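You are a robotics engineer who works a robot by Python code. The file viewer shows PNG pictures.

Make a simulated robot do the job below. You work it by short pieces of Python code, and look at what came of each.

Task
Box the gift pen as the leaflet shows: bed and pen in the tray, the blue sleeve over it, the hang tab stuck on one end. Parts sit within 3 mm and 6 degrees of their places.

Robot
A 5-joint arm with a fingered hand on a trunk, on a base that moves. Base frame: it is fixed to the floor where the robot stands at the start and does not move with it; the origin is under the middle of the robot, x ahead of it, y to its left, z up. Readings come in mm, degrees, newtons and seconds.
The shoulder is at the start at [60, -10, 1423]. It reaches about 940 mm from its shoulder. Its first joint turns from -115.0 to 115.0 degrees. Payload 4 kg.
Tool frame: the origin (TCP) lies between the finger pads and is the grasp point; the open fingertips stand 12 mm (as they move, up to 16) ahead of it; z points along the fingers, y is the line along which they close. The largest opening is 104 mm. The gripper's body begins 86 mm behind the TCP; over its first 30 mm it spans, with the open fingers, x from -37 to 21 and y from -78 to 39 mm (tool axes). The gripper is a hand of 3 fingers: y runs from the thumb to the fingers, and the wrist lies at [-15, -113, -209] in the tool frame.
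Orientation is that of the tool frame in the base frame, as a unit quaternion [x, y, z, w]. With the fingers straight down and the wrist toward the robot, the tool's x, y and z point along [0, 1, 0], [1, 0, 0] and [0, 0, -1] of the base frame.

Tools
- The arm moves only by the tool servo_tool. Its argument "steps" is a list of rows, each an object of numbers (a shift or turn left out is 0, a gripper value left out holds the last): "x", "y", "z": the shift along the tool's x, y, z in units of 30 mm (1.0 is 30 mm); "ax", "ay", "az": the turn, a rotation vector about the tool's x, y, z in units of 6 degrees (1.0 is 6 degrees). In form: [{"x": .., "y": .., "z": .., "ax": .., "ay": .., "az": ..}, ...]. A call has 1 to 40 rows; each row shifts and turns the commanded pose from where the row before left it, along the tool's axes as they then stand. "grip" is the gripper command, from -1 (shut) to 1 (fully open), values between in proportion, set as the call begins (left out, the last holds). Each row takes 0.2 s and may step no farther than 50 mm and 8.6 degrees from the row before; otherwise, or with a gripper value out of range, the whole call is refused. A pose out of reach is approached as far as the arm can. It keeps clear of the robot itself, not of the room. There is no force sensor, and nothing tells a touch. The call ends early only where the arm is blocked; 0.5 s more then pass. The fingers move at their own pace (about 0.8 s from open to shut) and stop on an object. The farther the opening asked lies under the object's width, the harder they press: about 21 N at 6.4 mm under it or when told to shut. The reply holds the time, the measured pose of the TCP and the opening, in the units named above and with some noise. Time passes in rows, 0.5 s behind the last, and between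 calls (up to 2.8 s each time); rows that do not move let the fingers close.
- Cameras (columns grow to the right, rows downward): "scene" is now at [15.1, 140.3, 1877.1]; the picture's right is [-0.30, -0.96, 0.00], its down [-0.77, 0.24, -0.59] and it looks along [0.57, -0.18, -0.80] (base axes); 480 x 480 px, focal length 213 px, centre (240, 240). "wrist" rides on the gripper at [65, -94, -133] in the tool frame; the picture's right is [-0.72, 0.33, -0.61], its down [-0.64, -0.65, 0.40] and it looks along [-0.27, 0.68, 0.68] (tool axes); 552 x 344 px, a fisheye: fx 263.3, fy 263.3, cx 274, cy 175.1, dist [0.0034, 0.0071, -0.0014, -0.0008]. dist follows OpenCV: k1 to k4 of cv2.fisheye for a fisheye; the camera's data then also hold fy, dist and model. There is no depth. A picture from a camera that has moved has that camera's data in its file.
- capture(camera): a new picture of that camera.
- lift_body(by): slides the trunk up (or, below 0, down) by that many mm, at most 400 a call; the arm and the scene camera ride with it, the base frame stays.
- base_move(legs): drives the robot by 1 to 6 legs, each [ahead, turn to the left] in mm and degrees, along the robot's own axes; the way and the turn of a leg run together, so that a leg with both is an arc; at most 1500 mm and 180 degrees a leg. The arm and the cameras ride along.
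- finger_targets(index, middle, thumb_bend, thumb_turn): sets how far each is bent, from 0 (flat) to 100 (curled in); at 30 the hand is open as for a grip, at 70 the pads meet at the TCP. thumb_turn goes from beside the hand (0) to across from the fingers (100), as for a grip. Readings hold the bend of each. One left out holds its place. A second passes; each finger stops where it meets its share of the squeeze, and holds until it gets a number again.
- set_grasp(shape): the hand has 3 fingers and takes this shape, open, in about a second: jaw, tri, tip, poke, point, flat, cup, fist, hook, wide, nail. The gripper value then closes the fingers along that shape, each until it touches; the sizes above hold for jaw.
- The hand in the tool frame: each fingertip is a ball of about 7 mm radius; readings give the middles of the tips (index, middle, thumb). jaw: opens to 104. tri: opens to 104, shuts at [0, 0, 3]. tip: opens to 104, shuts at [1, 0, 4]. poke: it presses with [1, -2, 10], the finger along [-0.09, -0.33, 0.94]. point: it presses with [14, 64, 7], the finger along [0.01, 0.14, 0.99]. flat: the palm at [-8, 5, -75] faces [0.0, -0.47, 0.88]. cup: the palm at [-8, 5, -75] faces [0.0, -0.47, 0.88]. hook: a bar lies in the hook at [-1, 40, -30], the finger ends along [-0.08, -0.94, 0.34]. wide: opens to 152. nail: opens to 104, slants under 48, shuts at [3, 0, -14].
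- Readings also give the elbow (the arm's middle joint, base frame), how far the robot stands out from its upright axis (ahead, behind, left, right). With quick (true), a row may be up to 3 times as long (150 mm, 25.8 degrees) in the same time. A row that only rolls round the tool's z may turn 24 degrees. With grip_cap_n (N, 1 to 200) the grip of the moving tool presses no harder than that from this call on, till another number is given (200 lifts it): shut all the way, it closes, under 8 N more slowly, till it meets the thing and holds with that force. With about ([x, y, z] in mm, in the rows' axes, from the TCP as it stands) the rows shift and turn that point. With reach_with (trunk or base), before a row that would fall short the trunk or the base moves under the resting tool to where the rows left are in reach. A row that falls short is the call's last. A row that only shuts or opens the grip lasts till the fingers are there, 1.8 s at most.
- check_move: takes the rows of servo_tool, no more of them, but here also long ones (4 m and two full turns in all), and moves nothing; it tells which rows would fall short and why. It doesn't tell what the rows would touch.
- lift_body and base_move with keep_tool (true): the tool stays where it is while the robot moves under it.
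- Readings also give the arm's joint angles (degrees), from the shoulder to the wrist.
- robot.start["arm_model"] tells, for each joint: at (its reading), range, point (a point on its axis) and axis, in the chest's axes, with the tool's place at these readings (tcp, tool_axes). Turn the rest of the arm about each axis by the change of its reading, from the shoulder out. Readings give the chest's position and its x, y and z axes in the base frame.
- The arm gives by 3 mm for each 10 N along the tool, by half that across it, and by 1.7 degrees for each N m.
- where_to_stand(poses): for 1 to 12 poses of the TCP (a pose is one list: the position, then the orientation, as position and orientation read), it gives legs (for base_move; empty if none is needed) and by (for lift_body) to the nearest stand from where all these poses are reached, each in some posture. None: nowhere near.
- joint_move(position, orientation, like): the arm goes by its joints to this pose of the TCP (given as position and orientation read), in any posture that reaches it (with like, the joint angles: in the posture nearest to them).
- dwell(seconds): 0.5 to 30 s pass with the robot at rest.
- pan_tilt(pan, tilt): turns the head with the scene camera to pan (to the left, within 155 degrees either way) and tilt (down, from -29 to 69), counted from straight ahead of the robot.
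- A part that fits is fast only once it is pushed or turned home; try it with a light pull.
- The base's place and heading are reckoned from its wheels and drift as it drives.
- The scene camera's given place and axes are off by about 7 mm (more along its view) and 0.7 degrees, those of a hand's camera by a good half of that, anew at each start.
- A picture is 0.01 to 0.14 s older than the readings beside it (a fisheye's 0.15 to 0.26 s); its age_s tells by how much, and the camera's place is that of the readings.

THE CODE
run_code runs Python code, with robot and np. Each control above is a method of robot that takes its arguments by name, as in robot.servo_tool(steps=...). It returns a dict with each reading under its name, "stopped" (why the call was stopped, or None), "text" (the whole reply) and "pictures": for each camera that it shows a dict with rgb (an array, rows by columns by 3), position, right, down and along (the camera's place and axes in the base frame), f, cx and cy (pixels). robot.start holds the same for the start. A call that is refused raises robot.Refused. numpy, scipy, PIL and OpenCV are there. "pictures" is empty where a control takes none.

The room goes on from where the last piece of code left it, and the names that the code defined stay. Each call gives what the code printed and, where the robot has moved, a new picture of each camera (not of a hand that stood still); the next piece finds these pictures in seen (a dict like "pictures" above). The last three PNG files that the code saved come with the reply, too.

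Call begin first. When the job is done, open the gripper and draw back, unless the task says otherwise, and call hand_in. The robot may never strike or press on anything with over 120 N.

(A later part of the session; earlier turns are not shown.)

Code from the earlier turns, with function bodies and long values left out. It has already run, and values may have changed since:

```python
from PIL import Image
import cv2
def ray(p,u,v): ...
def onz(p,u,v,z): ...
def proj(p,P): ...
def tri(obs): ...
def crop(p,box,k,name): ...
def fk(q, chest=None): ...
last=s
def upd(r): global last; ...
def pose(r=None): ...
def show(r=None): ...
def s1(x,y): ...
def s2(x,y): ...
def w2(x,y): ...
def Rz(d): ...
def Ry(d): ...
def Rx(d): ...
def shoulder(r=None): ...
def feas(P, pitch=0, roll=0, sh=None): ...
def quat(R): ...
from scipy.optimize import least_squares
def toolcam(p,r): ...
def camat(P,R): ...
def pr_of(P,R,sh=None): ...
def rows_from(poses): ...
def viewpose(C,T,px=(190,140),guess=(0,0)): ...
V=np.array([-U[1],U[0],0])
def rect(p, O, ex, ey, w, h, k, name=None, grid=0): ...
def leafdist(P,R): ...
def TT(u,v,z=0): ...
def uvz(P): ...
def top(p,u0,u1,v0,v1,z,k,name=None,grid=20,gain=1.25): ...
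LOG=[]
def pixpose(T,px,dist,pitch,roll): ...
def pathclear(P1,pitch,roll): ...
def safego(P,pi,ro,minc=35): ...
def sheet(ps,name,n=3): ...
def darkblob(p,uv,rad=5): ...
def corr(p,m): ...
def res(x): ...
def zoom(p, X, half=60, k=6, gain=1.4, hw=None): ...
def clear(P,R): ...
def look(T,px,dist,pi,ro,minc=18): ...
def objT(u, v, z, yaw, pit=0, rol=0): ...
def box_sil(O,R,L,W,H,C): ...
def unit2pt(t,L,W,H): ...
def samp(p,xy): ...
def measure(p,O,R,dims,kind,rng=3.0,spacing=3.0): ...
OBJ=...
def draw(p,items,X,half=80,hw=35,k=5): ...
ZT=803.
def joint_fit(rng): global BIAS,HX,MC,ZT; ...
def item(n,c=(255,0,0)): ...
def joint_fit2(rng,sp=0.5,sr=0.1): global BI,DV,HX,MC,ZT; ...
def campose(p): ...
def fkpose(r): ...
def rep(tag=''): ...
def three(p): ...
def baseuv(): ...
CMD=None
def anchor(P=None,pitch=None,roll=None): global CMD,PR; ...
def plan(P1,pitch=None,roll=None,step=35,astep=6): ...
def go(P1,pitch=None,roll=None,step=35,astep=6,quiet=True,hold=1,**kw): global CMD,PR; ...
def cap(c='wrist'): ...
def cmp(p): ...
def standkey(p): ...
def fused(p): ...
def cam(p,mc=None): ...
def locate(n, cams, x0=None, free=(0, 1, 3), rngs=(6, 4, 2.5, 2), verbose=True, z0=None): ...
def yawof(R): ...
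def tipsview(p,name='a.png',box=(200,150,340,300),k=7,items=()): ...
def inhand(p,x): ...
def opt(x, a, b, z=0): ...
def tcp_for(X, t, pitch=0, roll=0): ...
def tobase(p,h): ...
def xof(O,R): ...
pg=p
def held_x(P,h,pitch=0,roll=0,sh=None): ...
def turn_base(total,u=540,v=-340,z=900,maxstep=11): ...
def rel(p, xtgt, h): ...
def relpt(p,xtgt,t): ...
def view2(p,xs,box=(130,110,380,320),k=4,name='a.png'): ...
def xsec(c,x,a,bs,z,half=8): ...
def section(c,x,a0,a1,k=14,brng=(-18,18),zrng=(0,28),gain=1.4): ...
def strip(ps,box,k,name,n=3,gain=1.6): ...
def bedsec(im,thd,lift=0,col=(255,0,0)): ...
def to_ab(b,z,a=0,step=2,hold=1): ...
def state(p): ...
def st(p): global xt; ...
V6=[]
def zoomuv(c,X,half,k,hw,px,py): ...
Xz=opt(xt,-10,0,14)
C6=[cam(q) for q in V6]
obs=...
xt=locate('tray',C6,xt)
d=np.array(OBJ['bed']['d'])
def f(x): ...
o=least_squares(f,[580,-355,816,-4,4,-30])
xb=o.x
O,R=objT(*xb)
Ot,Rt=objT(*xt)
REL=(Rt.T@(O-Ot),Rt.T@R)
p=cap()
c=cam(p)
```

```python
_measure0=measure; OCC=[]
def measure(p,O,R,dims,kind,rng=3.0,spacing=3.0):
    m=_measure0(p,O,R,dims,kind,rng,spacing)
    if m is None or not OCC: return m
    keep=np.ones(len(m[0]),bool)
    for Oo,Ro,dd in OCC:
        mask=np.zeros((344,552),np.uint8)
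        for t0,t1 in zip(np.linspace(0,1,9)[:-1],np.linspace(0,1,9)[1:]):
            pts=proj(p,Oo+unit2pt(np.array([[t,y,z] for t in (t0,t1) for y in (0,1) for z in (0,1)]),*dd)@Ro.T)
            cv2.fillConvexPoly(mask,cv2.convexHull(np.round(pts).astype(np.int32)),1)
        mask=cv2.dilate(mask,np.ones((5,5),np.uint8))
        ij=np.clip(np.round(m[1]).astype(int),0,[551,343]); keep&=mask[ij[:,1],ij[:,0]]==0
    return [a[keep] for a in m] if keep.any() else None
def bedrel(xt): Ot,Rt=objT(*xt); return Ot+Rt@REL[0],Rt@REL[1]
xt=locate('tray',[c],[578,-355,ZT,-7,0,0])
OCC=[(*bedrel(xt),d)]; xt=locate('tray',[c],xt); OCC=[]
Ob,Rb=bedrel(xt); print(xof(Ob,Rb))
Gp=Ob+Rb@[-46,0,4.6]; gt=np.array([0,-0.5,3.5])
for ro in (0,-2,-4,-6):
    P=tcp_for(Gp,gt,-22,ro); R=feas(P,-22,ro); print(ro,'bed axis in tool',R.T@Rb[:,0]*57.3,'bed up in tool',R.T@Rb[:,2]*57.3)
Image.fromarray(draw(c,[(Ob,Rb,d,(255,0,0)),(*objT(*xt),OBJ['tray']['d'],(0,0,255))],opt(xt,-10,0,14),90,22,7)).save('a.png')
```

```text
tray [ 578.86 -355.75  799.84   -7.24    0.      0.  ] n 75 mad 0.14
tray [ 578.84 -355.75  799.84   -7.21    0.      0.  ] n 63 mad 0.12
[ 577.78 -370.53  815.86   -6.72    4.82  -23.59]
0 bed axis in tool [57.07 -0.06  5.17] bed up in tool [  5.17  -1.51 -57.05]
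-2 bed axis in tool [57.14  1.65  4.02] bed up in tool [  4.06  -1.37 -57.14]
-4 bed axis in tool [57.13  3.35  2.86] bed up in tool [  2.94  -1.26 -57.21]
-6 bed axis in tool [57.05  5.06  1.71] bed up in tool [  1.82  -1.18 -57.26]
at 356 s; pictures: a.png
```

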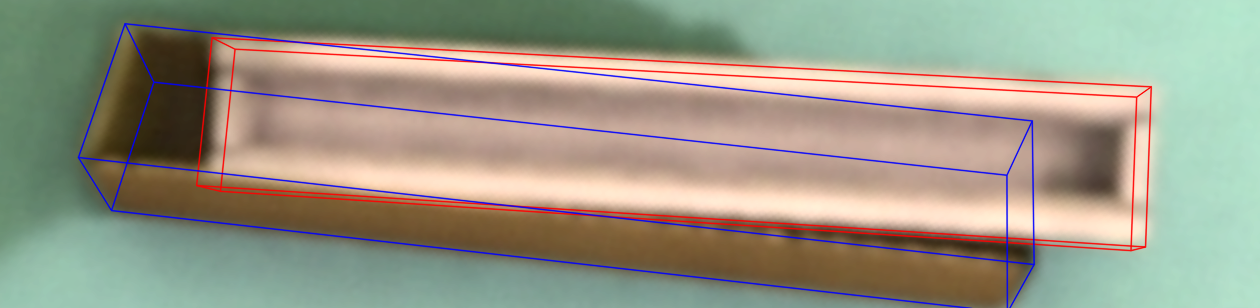

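```python
PI,RO=-22,-3
Gp=Ob+Rb@[-47,0,5.2]
go(tcp_for(Gp+[0,0,35],gt,PI,RO),PI,RO,step=20,grip=-0.35,grip_cap_n=5)
go(tcp_for(Gp+[0,0,14],gt,PI,RO),step=7,hold=2)
def relb(p,t,Ob,Rb): P,R=fused(p); q=Rb.T@(P+R@np.array(t)-Ob); return q*[1,-1,1]
def track(p):
    global xt,Ob,Rb,OCC
    OCC=[(*bedrel(xt),d)]; xt=locate('tray',[cam(p)],xt,rngs=(5,3,2)); OCC=[]; Ob,Rb=bedrel(xt)
p=cap(); track(p); e=relb(p,gt,Ob,Rb); print(e)
go(CMD[0]+Rb@((np.array([-47,0,5.2])-e)*[1,-1,1]),step=3,hold=2)
p=cap(); track(p); print(relb(p,gt,Ob,Rb),[relb(p,t,Ob,Rb) for t in last['fingertips']],[relpt(p,xt,np.array(t)) for t in last['fingertips']])
view2(p,[(*objT(*xt),OBJ['tray']['d'],(0,0,255)),(Ob,Rb,d,(255,0,0))],box=(110,90,330,300))
```

```text
tray [ 578.82 -355.87  799.84   -7.15    0.      0.  ] n 73 mad 0.15
[-47.85   4.53  18.5 ]
tray [ 579.54 -355.56  799.84   -7.05    0.      0.  ] n 71 mad 0.19
[-47.44  -0.01   5.3 ] [array([-40.82,  23.92,   3.96]), array([-57.51,  24.99,   3.87]), array([-48.12, -24.09,   6.18])] [array([-54.18,  21.49,  32.6 ]), array([-70.77,  22.65,  34.35]), array([-63.29, -23.32,  16.11])]
at 360 s; pictures: scene, wrist, a.png
```

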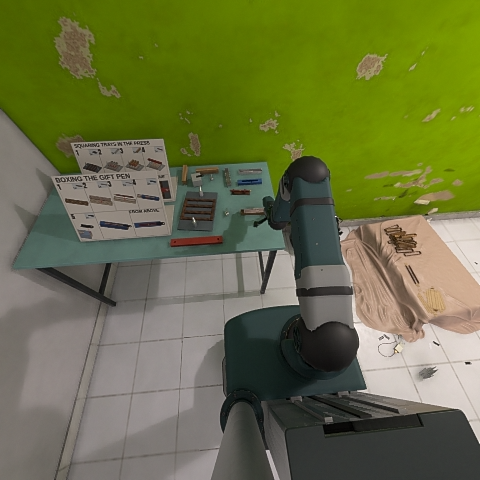

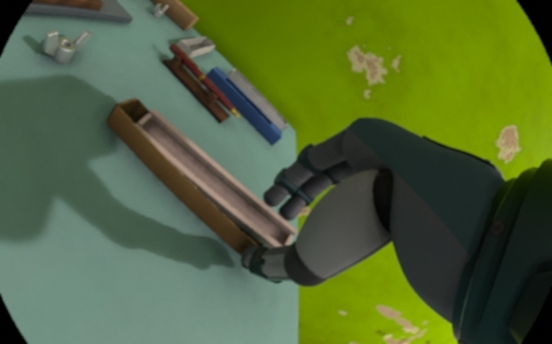

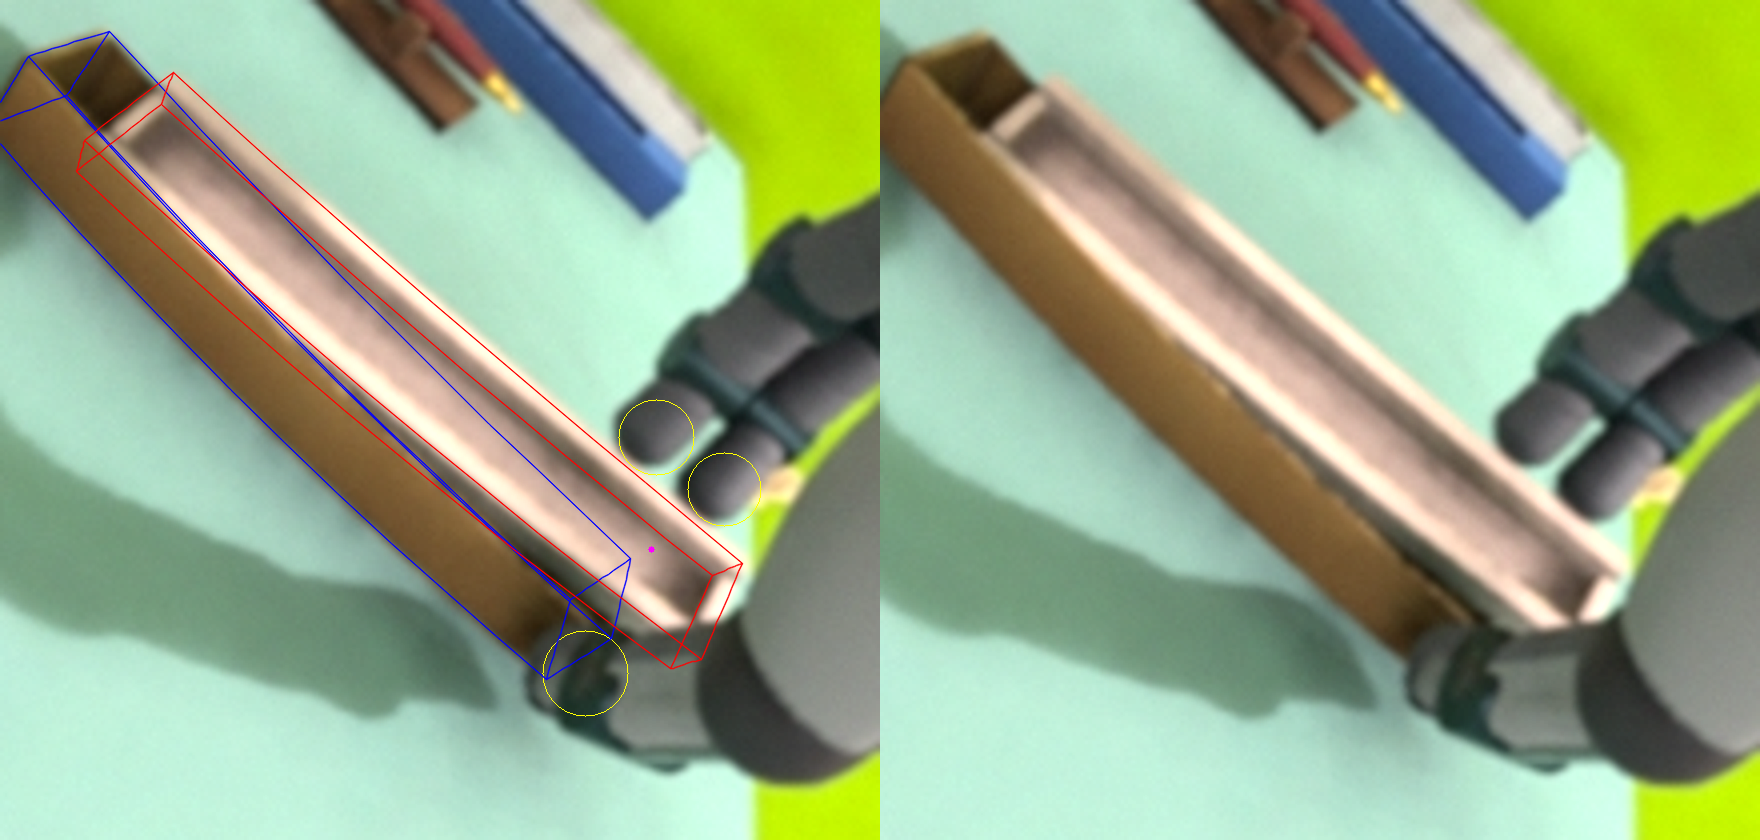

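```python
go(CMD[0]+[0,0,0.7],step=1)
upd(robot.servo_tool(steps=[{}],grip=-1,grip_cap_n=5)); upd(robot.dwell(seconds=0.7)); print(last['finger_gap'],last['fingertips'])
p0=cap(); hb0=inhand(p0,xof(Ob,Rb))
go(CMD[0]+[0,0,4],step=2); p1=cap()
strip([p0,p1],(110,90,330,300),4,'a.png',2)
```

```text
9.7 [[5.8, 11.6, 4.0], [-10.8, 10.3, 4.5], [-0.2, -11.0, 1.8]]
at 364 s; pictures: scene, wrist, a.png
```

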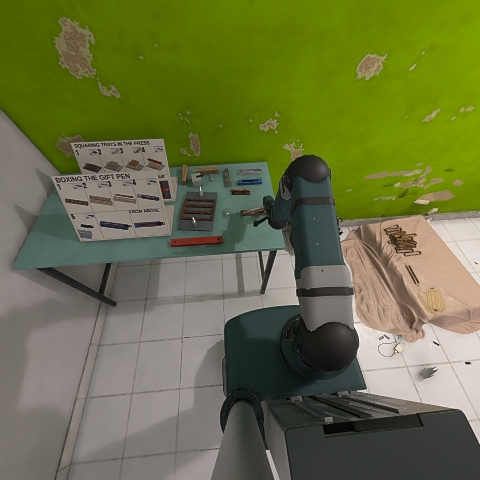

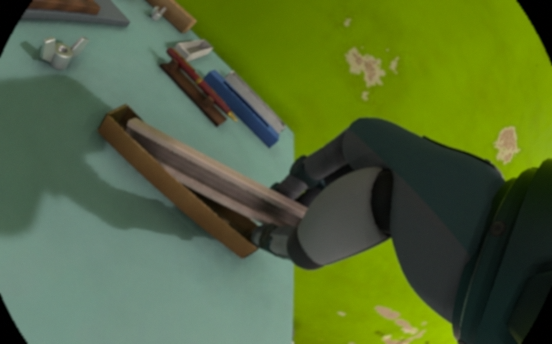

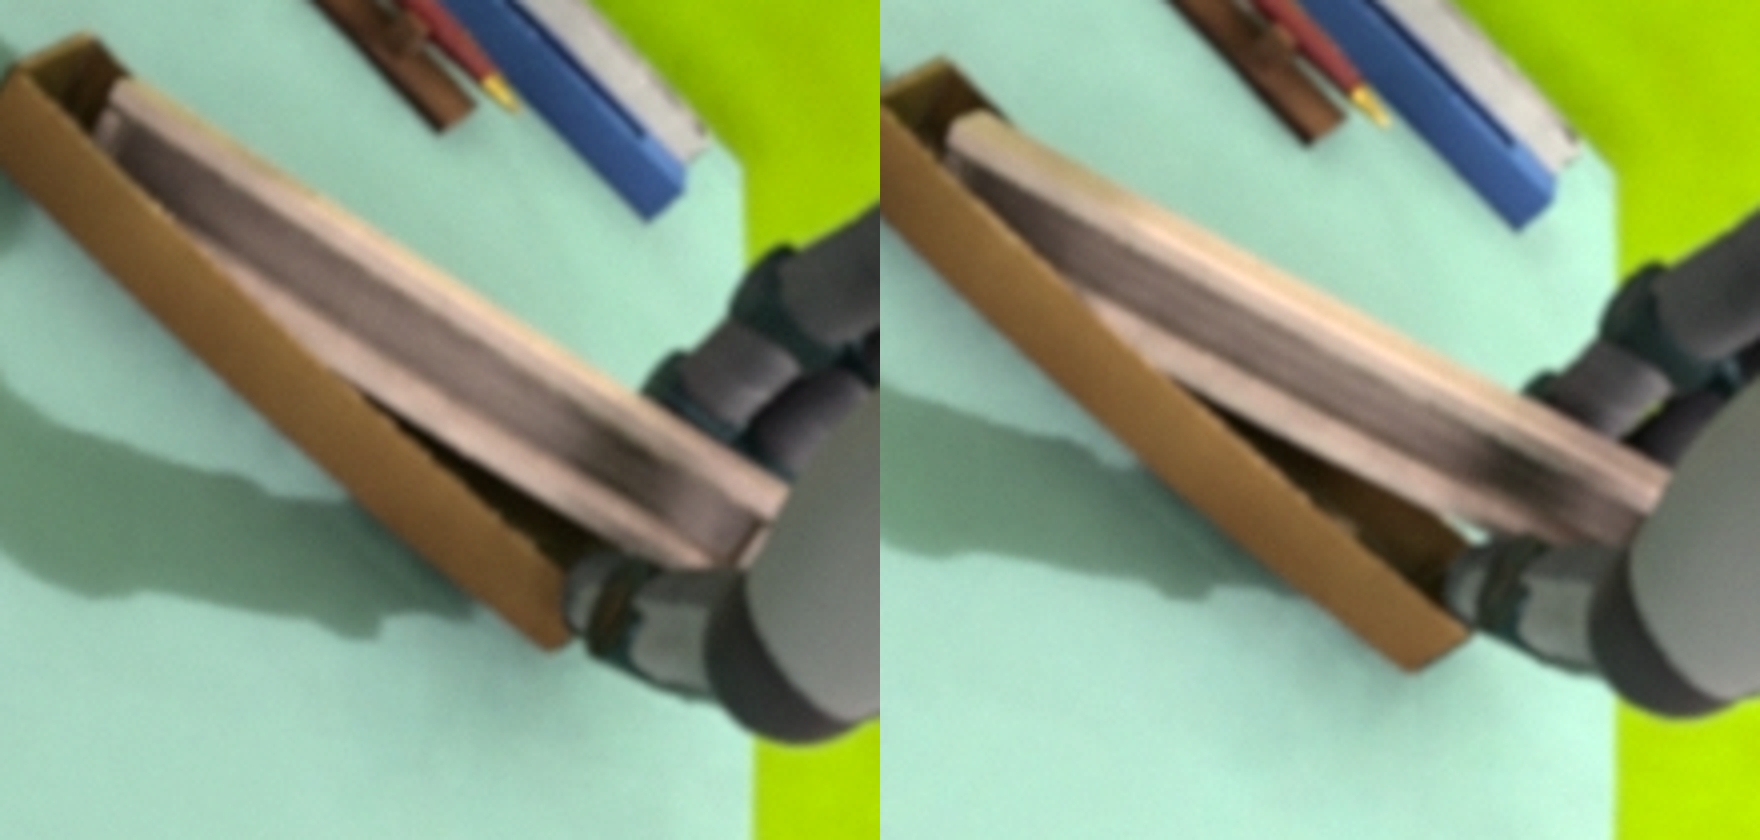

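```python
print(last['finger_gap'],last['fingertips'])
p2=cap()
QS=[p2]
for g in (-0.8,-0.65,-0.35):
    upd(robot.servo_tool(steps=[{}],grip=g)); upd(robot.dwell(seconds=0.5)); QS.append(cap()); print(last['finger_gap'])
strip(QS,(90,80,330,300),3,'a.png',2)
```

```text
3.3 [[6.0, 6.9, 4.3], [-10.7, 4.8, 3.3], [-0.2, -8.0, 2.3]]
9.9
20.0
33.8
at 369 s; pictures: scene, wrist, a.png
```

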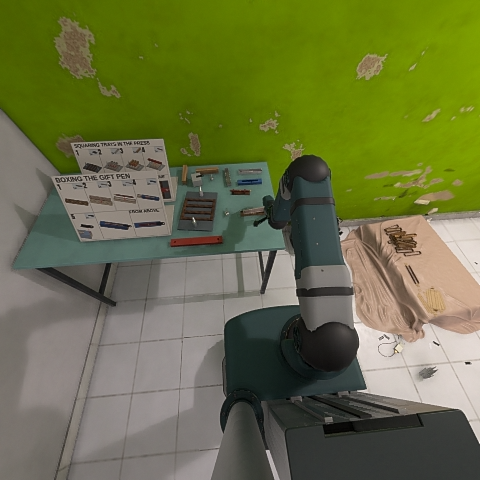

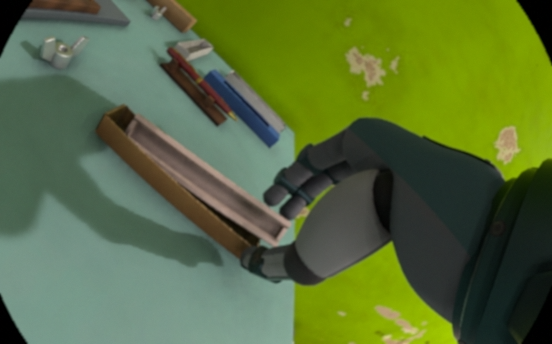

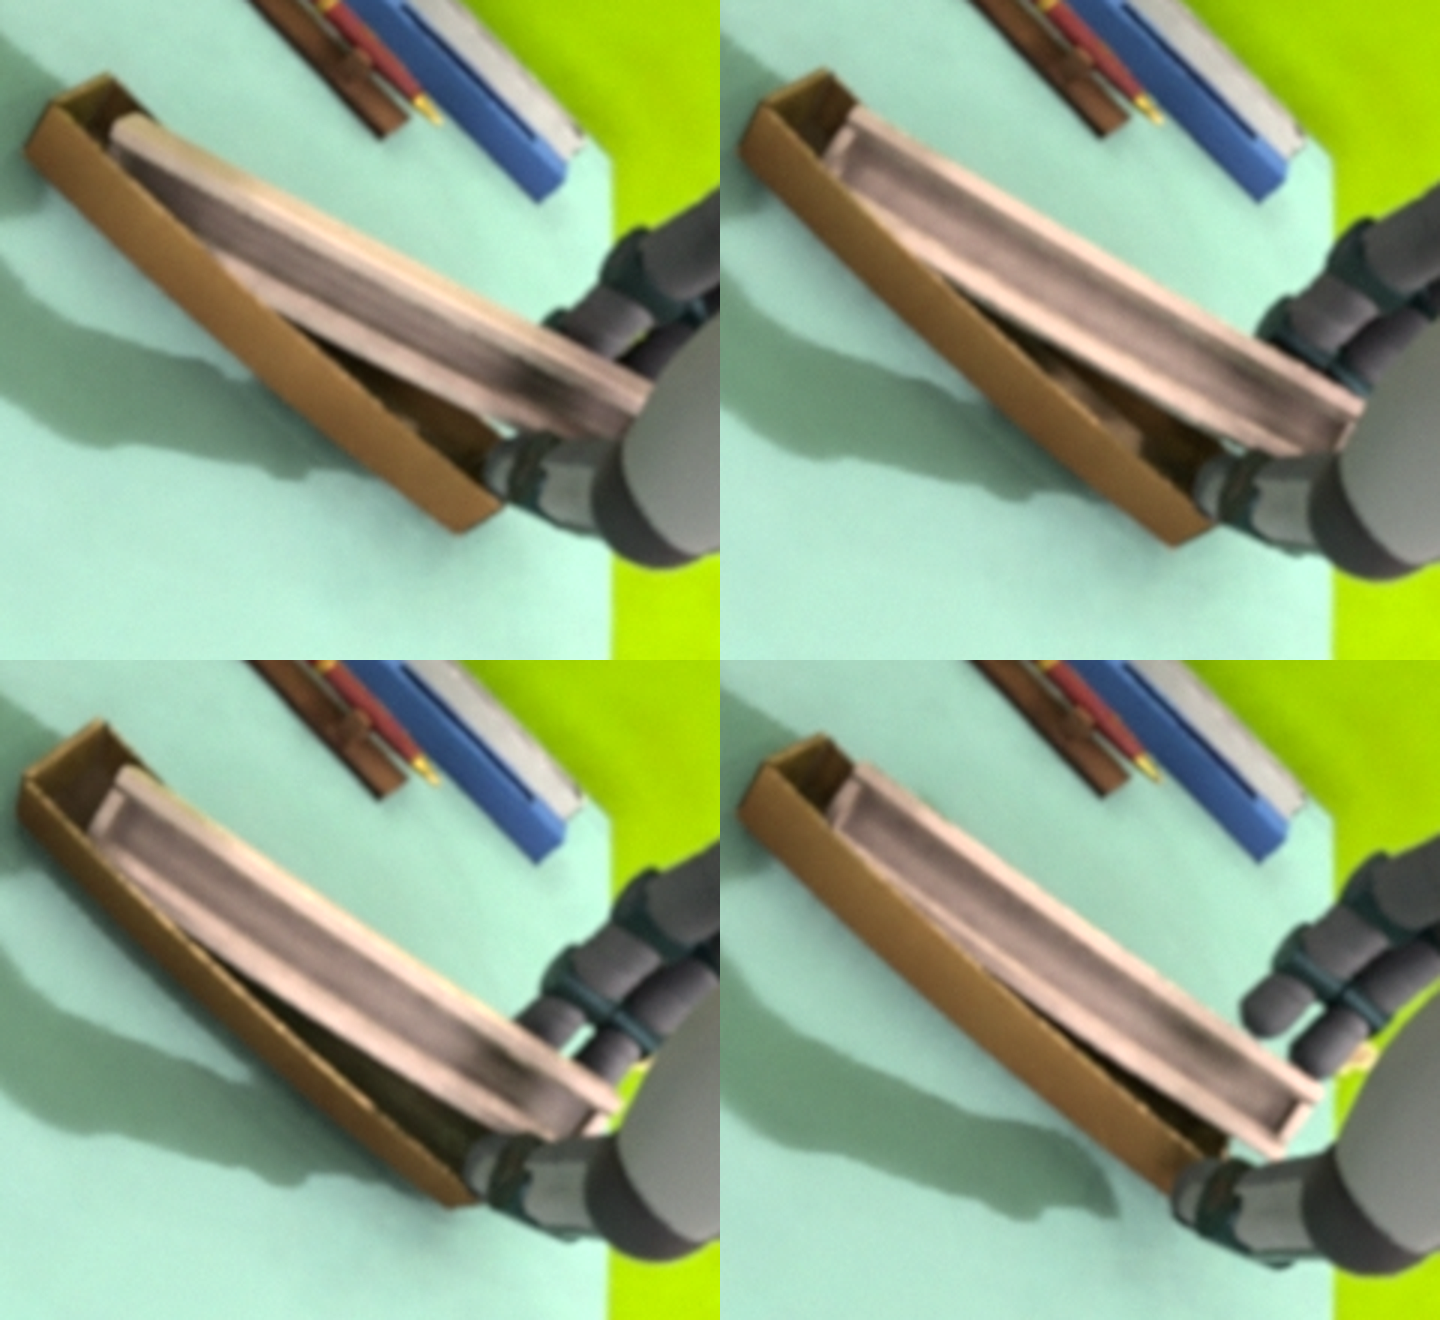

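```python
upd(robot.servo_tool(steps=[{}],grip=-0.15)); go(CMD[0]+[0,0,35],step=7)
V6=[]
for P,pi,ro in [((570,-460,885),25,0),((600,-455,875),5,-35),((520,-445,870),-15,0),((555,-455,865),0,0)]:
    go(TT(*P),pi,ro,hold=3); V6.append(cap()); xt=locate('tray',[cam(V6[-1])],xt,rngs=(12,8,5,3,2))
Xz=opt(xt,-10,0,14); C6=[cam(q) for q in V6]
Image.fromarray(np.vstack([zoom(c,Xz,90,7,hw=25) for c in C6])).save('a.png')
```

```text
tray [ 579.05 -366.04  799.84    0.09    0.      0.  ] n 54 mad 0.05
tray [ 582.08 -366.46  799.84    3.44    0.      0.  ] n 59 mad 0.09
tray [ 590.43 -370.7   799.84    8.27    0.      0.  ] n 47 mad 0.06
tray [ 585.02 -368.17  799.84    3.74    0.      0.  ] n 56 mad 0.20
at 379 s; pictures: scene, wrist, a.png
```

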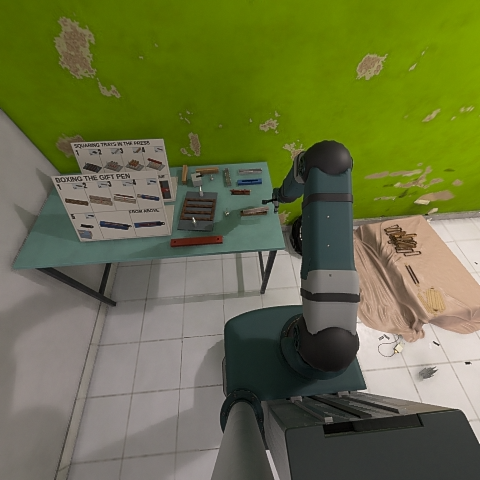

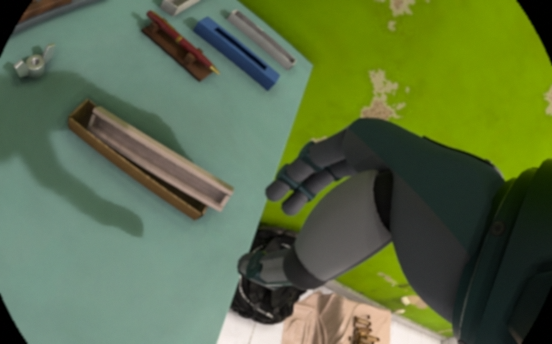

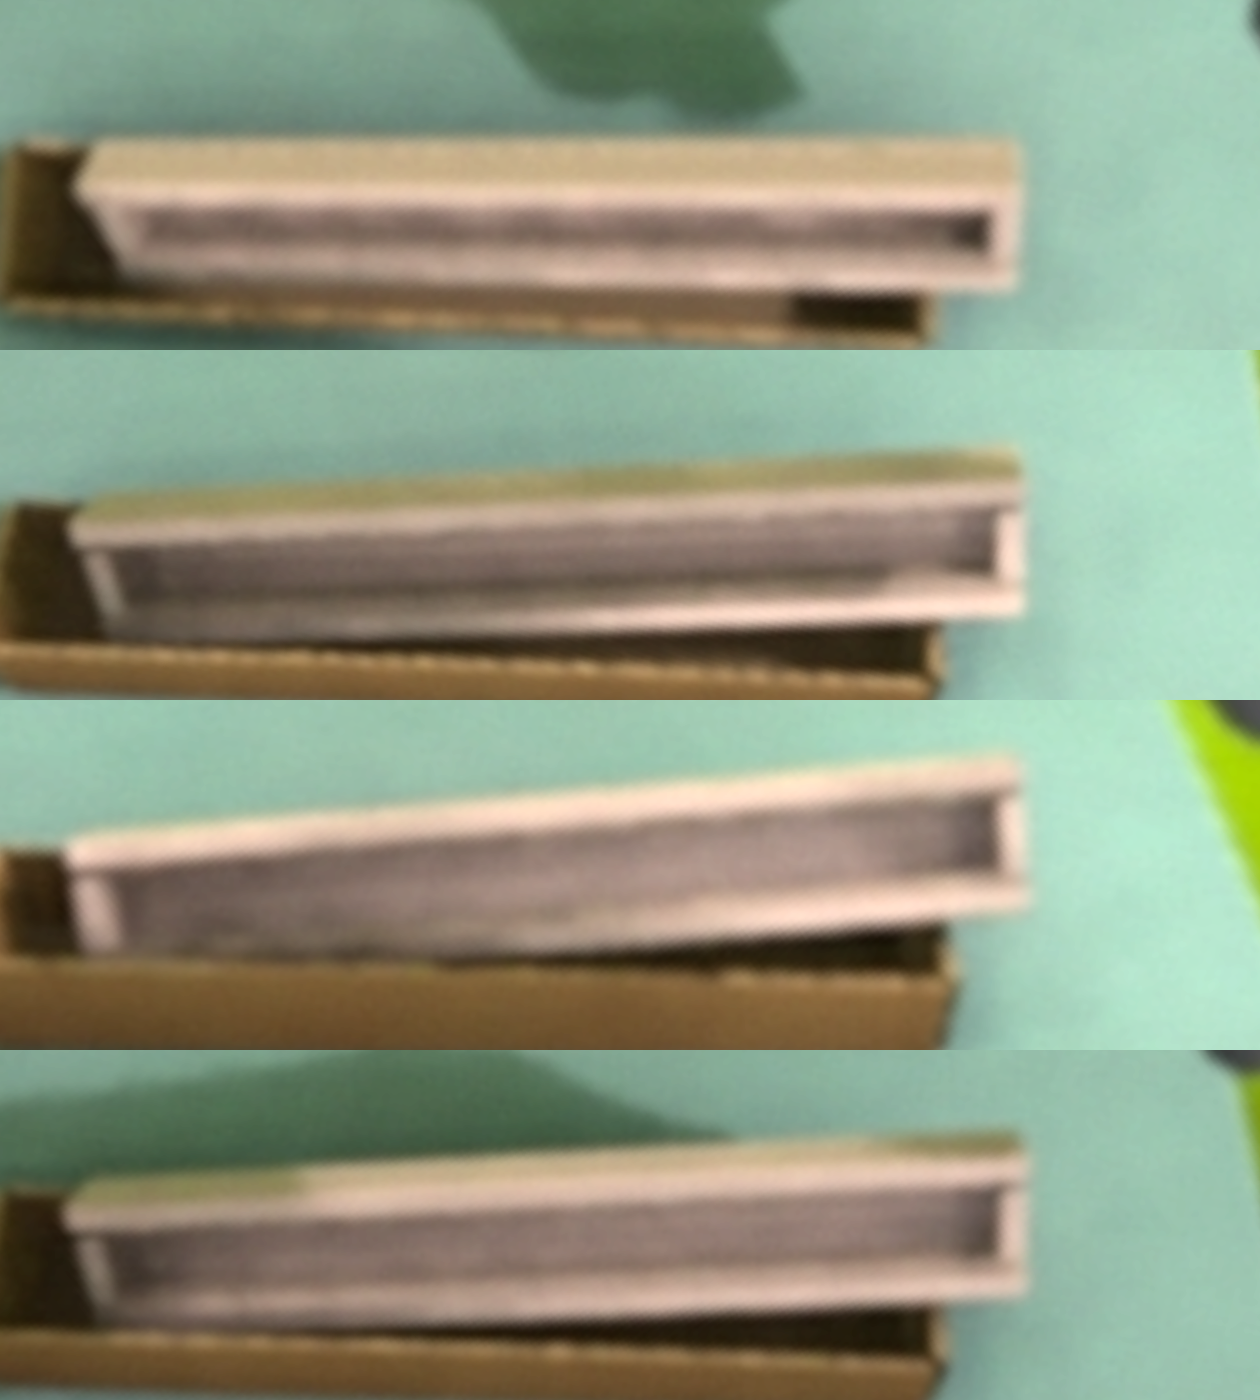

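```python
obs={( 1,-1):[(0,74,184),(1,72,525),(2,68,843),(3,64,1210)],
     (-1,-1):[(0,1025,188),(1,1022,482),(2,1018,757),(3,1028,1155)],
     (-1, 1):[(0,1017,290),(1,1025,613),(2,1030,908),(3,1025,1295)],
     ( 1, 1):[(0,124,284)]}
def f(x):
    O,R=objT(*x); out=[]
    for (sa,sy),l in obs.items():
        for i,px,py in l: out+=list(proj(C6[i],O+R@[sa*d[0]/2,sy*d[1]/2,d[2]])-zoomuv(C6[i],Xz,90,7,25,px,py-350*i))
    return out
o=least_squares(f,[580,-365,816,0,6,-50]); xb=o.x; print(xb,np.std(o.fun))
Ob,Rb=objT(*xb)
OCC=[(Ob,Rb,d)]; xt=locate('tray',C6,[577,-351,ZT,-2.5,0,0],rngs=(8,5,3,2)); OCC=[]
Ot,Rt=objT(*xt); REL=(Rt.T@(Ob-Ot),Rt.T@Rb)
for sa in (1,-1):
    for sy in (1,-1):
        for z in (0,1):
            q=Rt.T@(Ob+Rb@[sa*d[0]/2,sy*d[1]/2,z*d[2]]-Ot); print('left' if sa>0 else 'right','near' if sy>0 else 'far','top' if z else 'bot',q*[1,-1,1])
Image.fromarray(np.vstack([draw(c,[(Ob,Rb,d,(255,0,0)),(Ot,Rt,OBJ['tray']['d'],(0,0,255))],opt(xt,-8,0,16),90,25,7) for c in C6[:3]])).save('a.png')
```

```text
[ 583.15 -366.42  816.73   -1.31    8.13  -57.68] 0.7586376709071665
tray [ 575.43 -354.21  799.84   -2.11    0.      0.  ] n 241 mad 0.50
left near bot [50.65  1.65 -1.06]
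left near top [51.21 -5.8   3.6 ]
left far bot [53.33 12.9  16.6 ]
left far top [53.89  5.45 21.26]
right near bot [-77.16   3.43  17.19]
right near top [-76.6   -4.02  21.85]
right far bot [-74.48  14.68  34.85]
right far top [-73.92   7.23  39.52]
at 379 s; pictures: a.png
```

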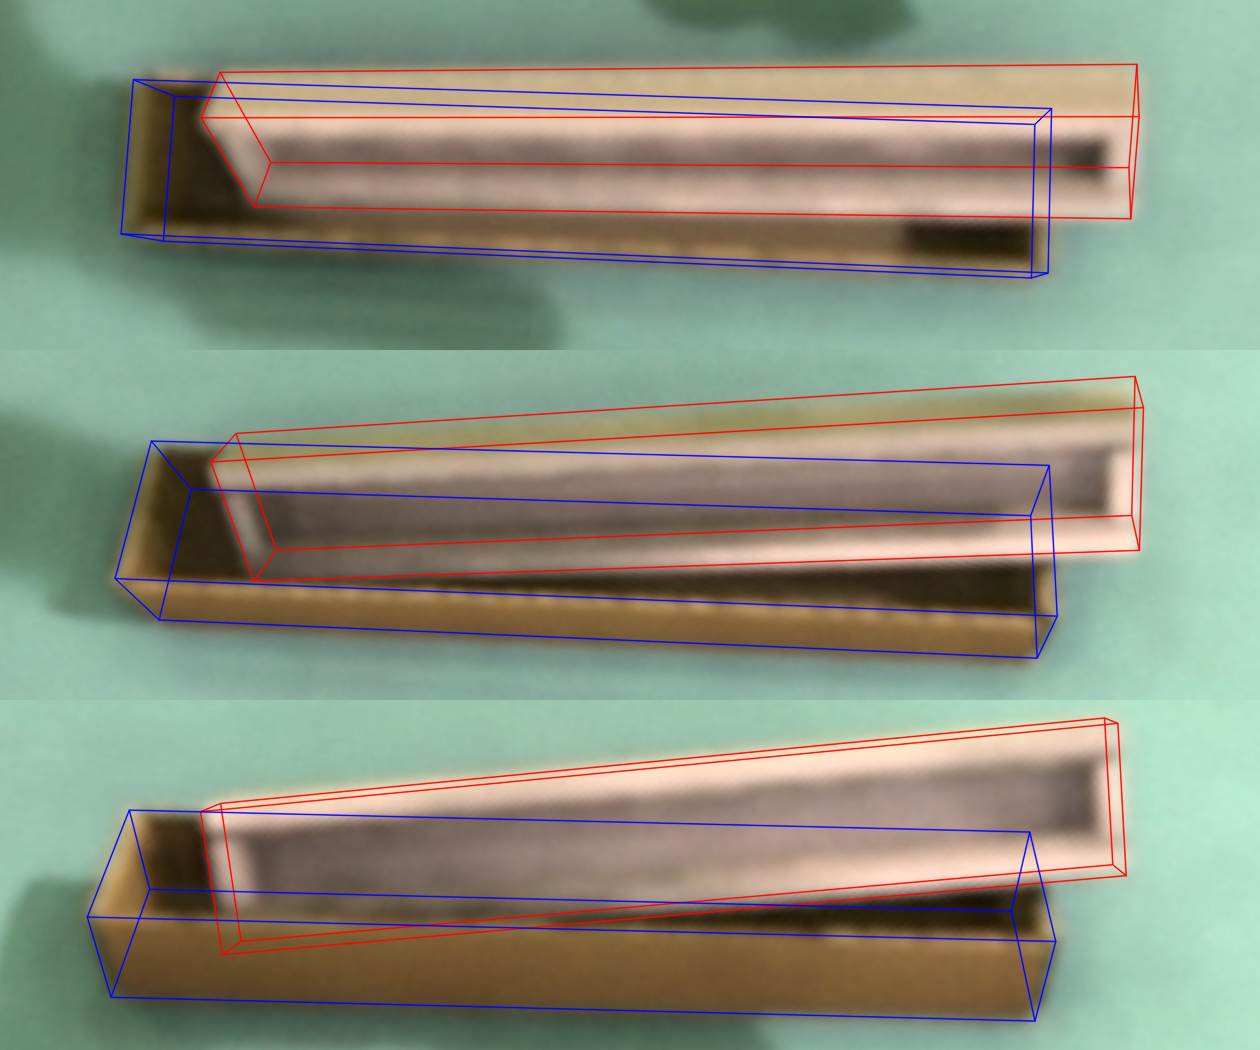

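```python
i0=[i for i,q in enumerate(LOG) if q is pg][0]
seq=LOG[i0-1:i0+8]
for q in seq: print(q['reading']['t'],q['reading']['finger_gap'],q['reading']['fingertips'])
strip(seq,(230,185,310,275),6,'a.png',3,gain=2.0)
```

```text
178.6 35.6 [[5.8, 25.2, 4.6], [-11.2, 24.4, 3.9], [0.4, -26.4, 2.8]]
180.6 16.0 [[5.7, 15.7, 3.9], [-11.8, 15.1, 3.9], [0.2, -17.2, 3.0]]
183.0 16.2 [[5.7, 15.7, 3.9], [-10.8, 13.9, 4.0], [0.2, -17.2, 3.0]]
184.5 16.2 [[5.7, 15.7, 3.9], [-10.8, 13.9, 4.0], [0.2, -17.2, 3.0]]
202.7 17.2 [[5.4, 15.1, 4.2], [-10.5, 13.6, 2.9], [0.2, -17.1, 2.4]]
203.5 17.2 [[5.4, 15.1, 4.2], [-10.5, 13.6, 2.9], [0.2, -17.1, 2.4]]
204.5 16.3 [[5.4, 15.1, 4.2], [-11.0, 13.8, 3.7], [-0.3, -16.0, 2.7]]
205.3 16.2 [[5.4, 15.1, 4.2], [-11.0, 13.8, 3.7], [-0.3, -16.0, 2.7]]
208.9 14.0 [[5.4, 14.7, 2.8], [-10.9, 12.6, 4.1], [0.0, -16.4, 2.4]]
at 379 s; pictures: a.png
```

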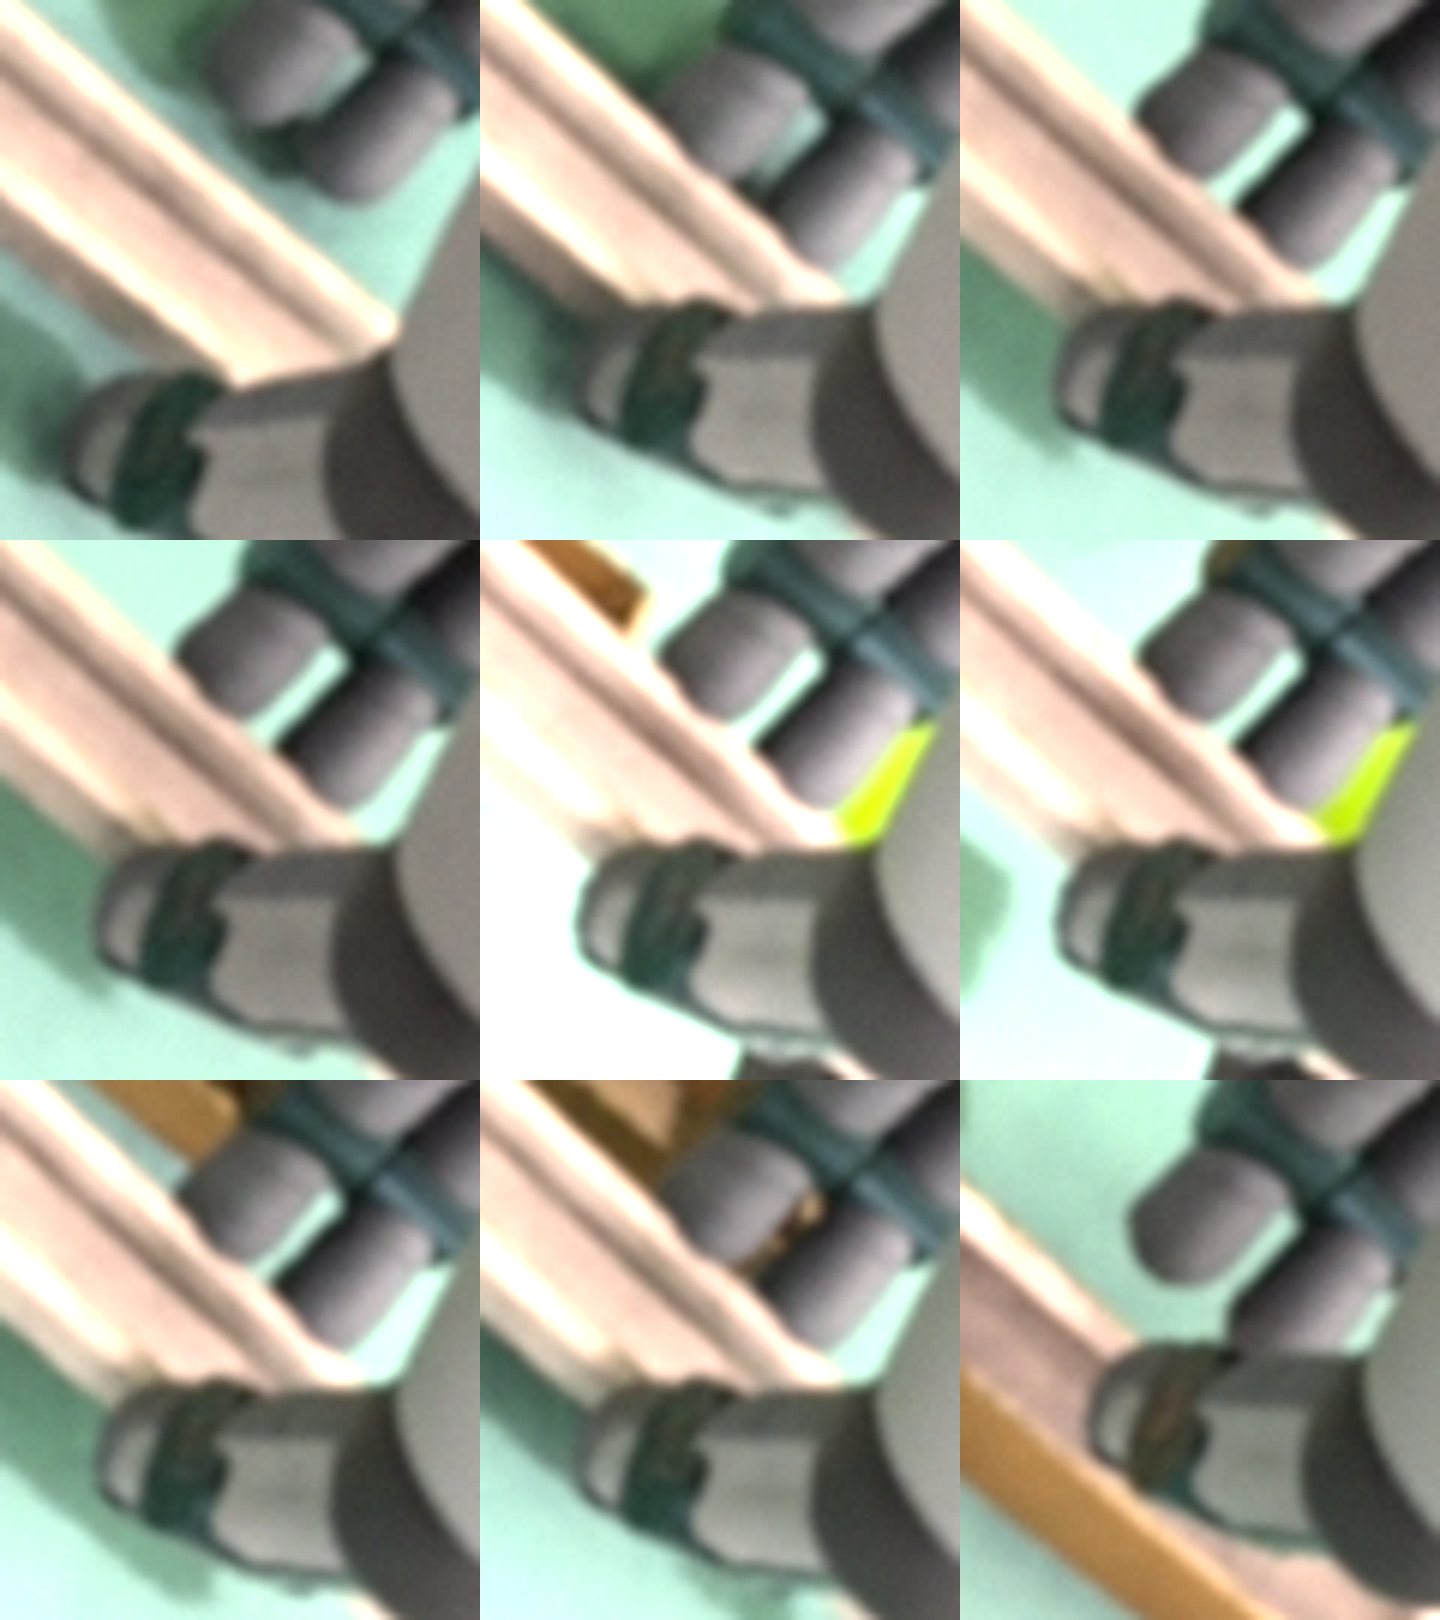

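```python
PI,RO=28,-3
tgt=np.array([-45,2.3,3.8])   # along, toward the far wall, up (bed frame)
Gp=Ob+Rb@(tgt*[1,-1,1])
R=feas(tcp_for(Gp,gt,PI,RO),PI,RO); print('bed axes in tool',(R.T@Rb).round(2))
go(tcp_for(Gp-R[:,2]*45,gt,PI,RO)+[0,0,10],PI,RO,step=20,grip=-0.45,grip_cap_n=4)
go(tcp_for(Gp-R[:,2]*22,gt,PI,RO),step=8,hold=3)
p=cap(); track(p); e=relb(p,gt,Ob,Rb); print(e,last['finger_gap'])
view2(p,[(*objT(*xt),OBJ['tray']['d'],(0,0,255)),(Ob,Rb,d,(255,0,0))],box=(110,90,330,300))
```

```text
bed axes in tool [[ 0.99 -0.11  0.07]
 [ 0.06 -0.08 -0.99]
 [ 0.12  0.99 -0.07]]
tray [ 574.51 -354.38  799.84   -2.29    0.      0.  ] n 65 mad 0.15
[-47.58  24.18   4.78] 29.0
at 382 s; pictures: scene, wrist, a.png
```

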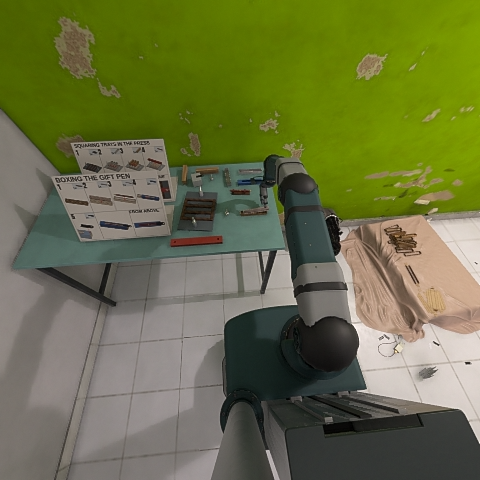

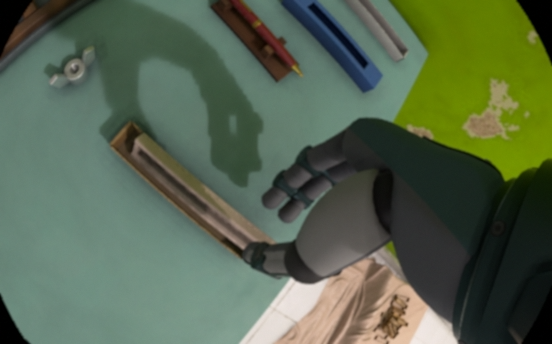

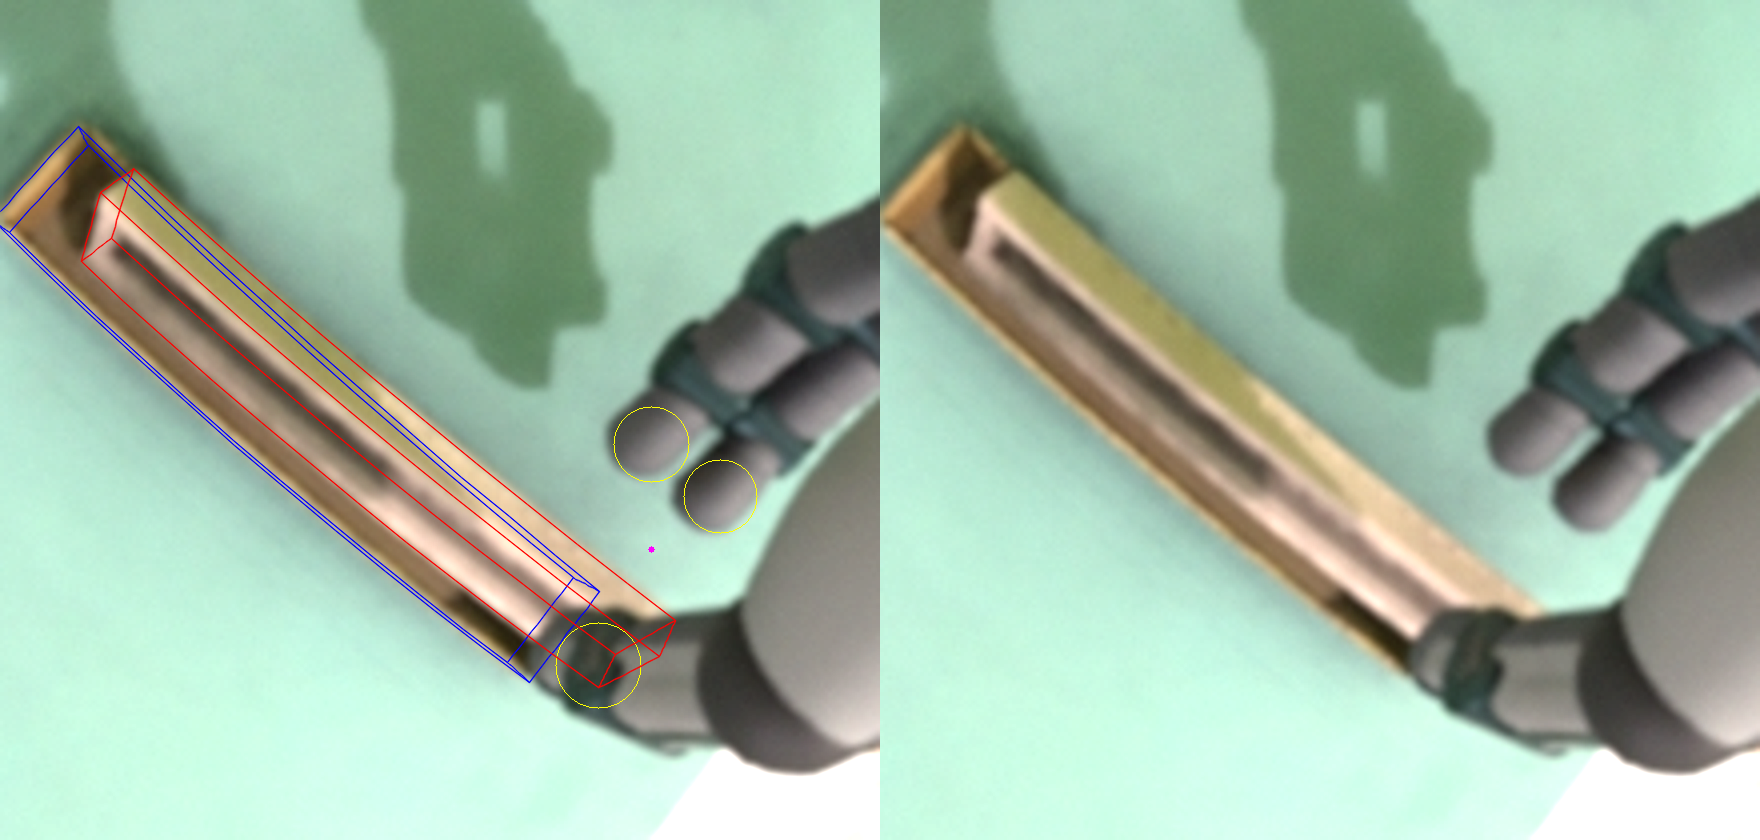

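```python
go(CMD[0]+Rb@((tgt-e)*[1,-1,1]),step=4,hold=2)
p=cap(); track(p); print(relb(p,gt,Ob,Rb),[relpt(p,xt,np.array(t)) for t in last['fingertips']])
upd(robot.servo_tool(steps=[{}],grip=-1,grip_cap_n=4)); upd(robot.dwell(seconds=1.5)); print(last['finger_gap'],last['fingertips'])
p1=cap()
strip([p,p1],(110,90,330,300),4,'a.png',2)
```

```text
tray [ 574.38 -353.04  799.84   -2.26    0.      0.  ] n 66 mad 0.10
[-45.28   2.12   3.51] [array([-49.62,  25.64,  16.48]), array([-66.7 ,  26.89,  16.59]), array([-57.35, -11.91,  38.28])]
0.9 [[5.6, 7.5, 4.1], [-11.5, 6.3, 3.2], [0.4, -10.6, 2.3]]
at 387 s; pictures: scene, wrist, a.png
```

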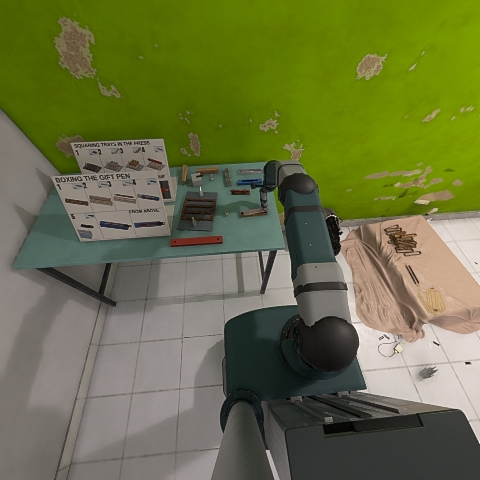

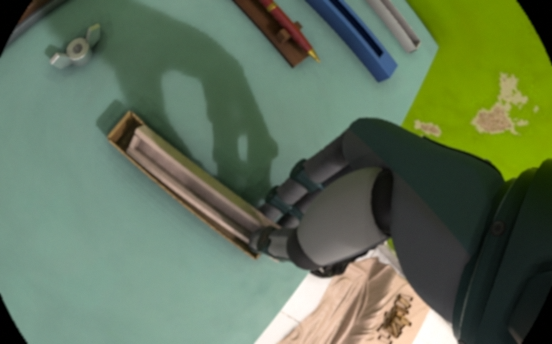

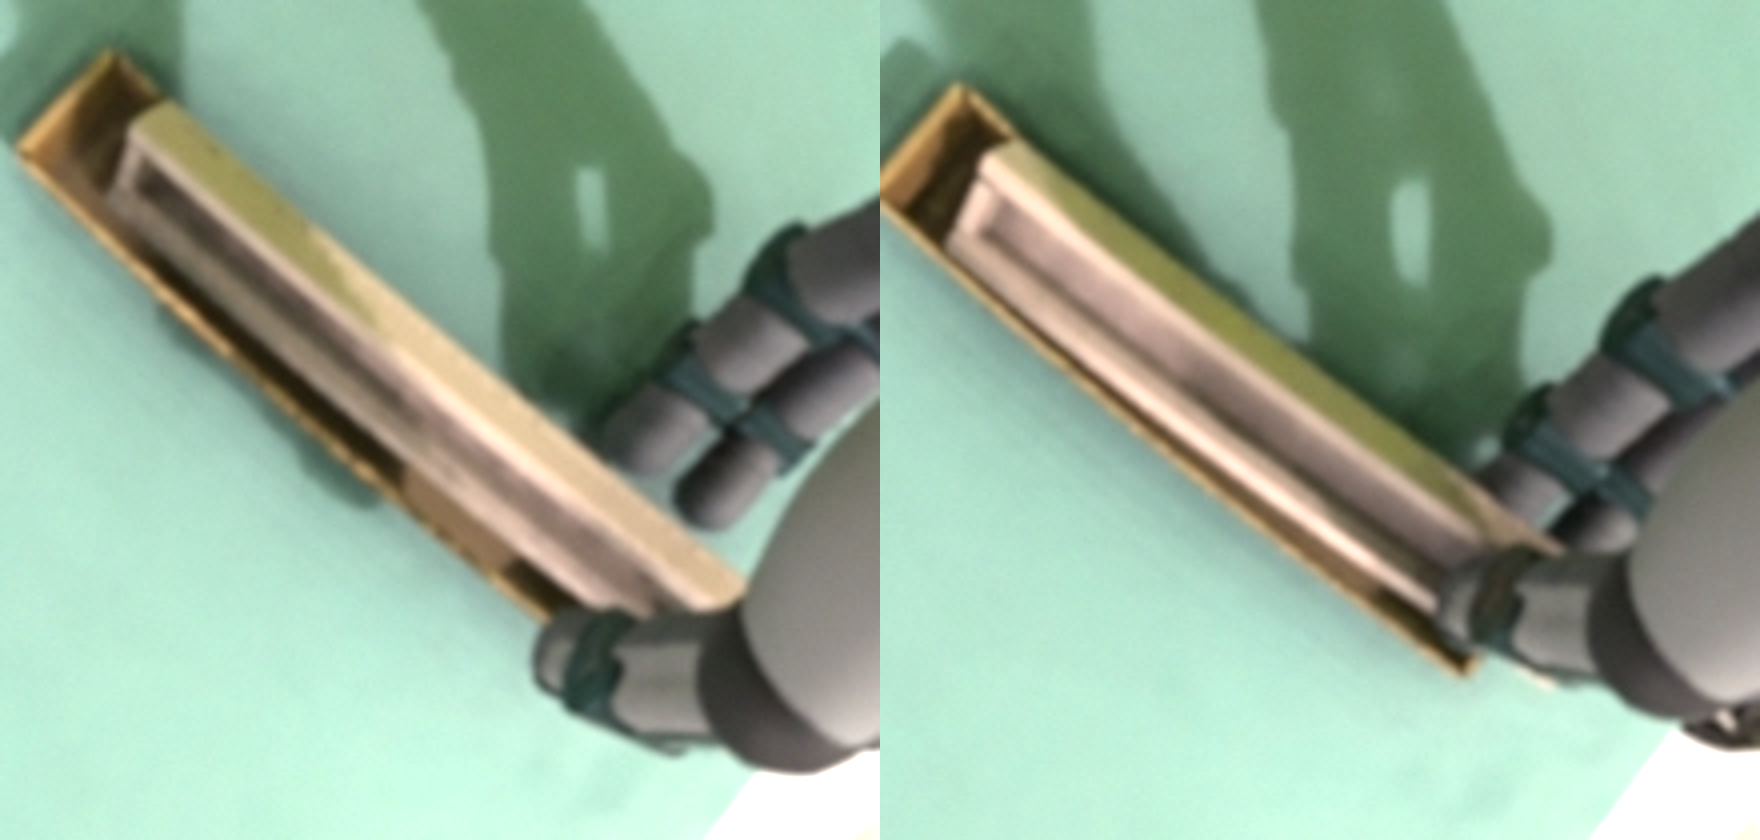

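```python
QS=[]
for dz in (5,9,14):
    go(CMD[0]+[0,0,dz],step=2.5,hold=1); QS.append(cap()); print(last['finger_gap'],last['fingertips'])
strip(QS,(90,90,330,320),3,'a.png',2)
```

```text
0.9 [[5.6, 7.5, 4.1], [-11.5, 6.3, 3.2], [0.4, -10.6, 2.3]]
0.9 [[5.6, 7.5, 4.1], [-11.5, 6.3, 3.2], [0.4, -10.6, 2.3]]
0.9 [[5.8, 6.9, 5.1], [-11.5, 6.3, 3.2], [0.4, -10.6, 2.3]]
at 391 s; pictures: scene, wrist, a.png
```

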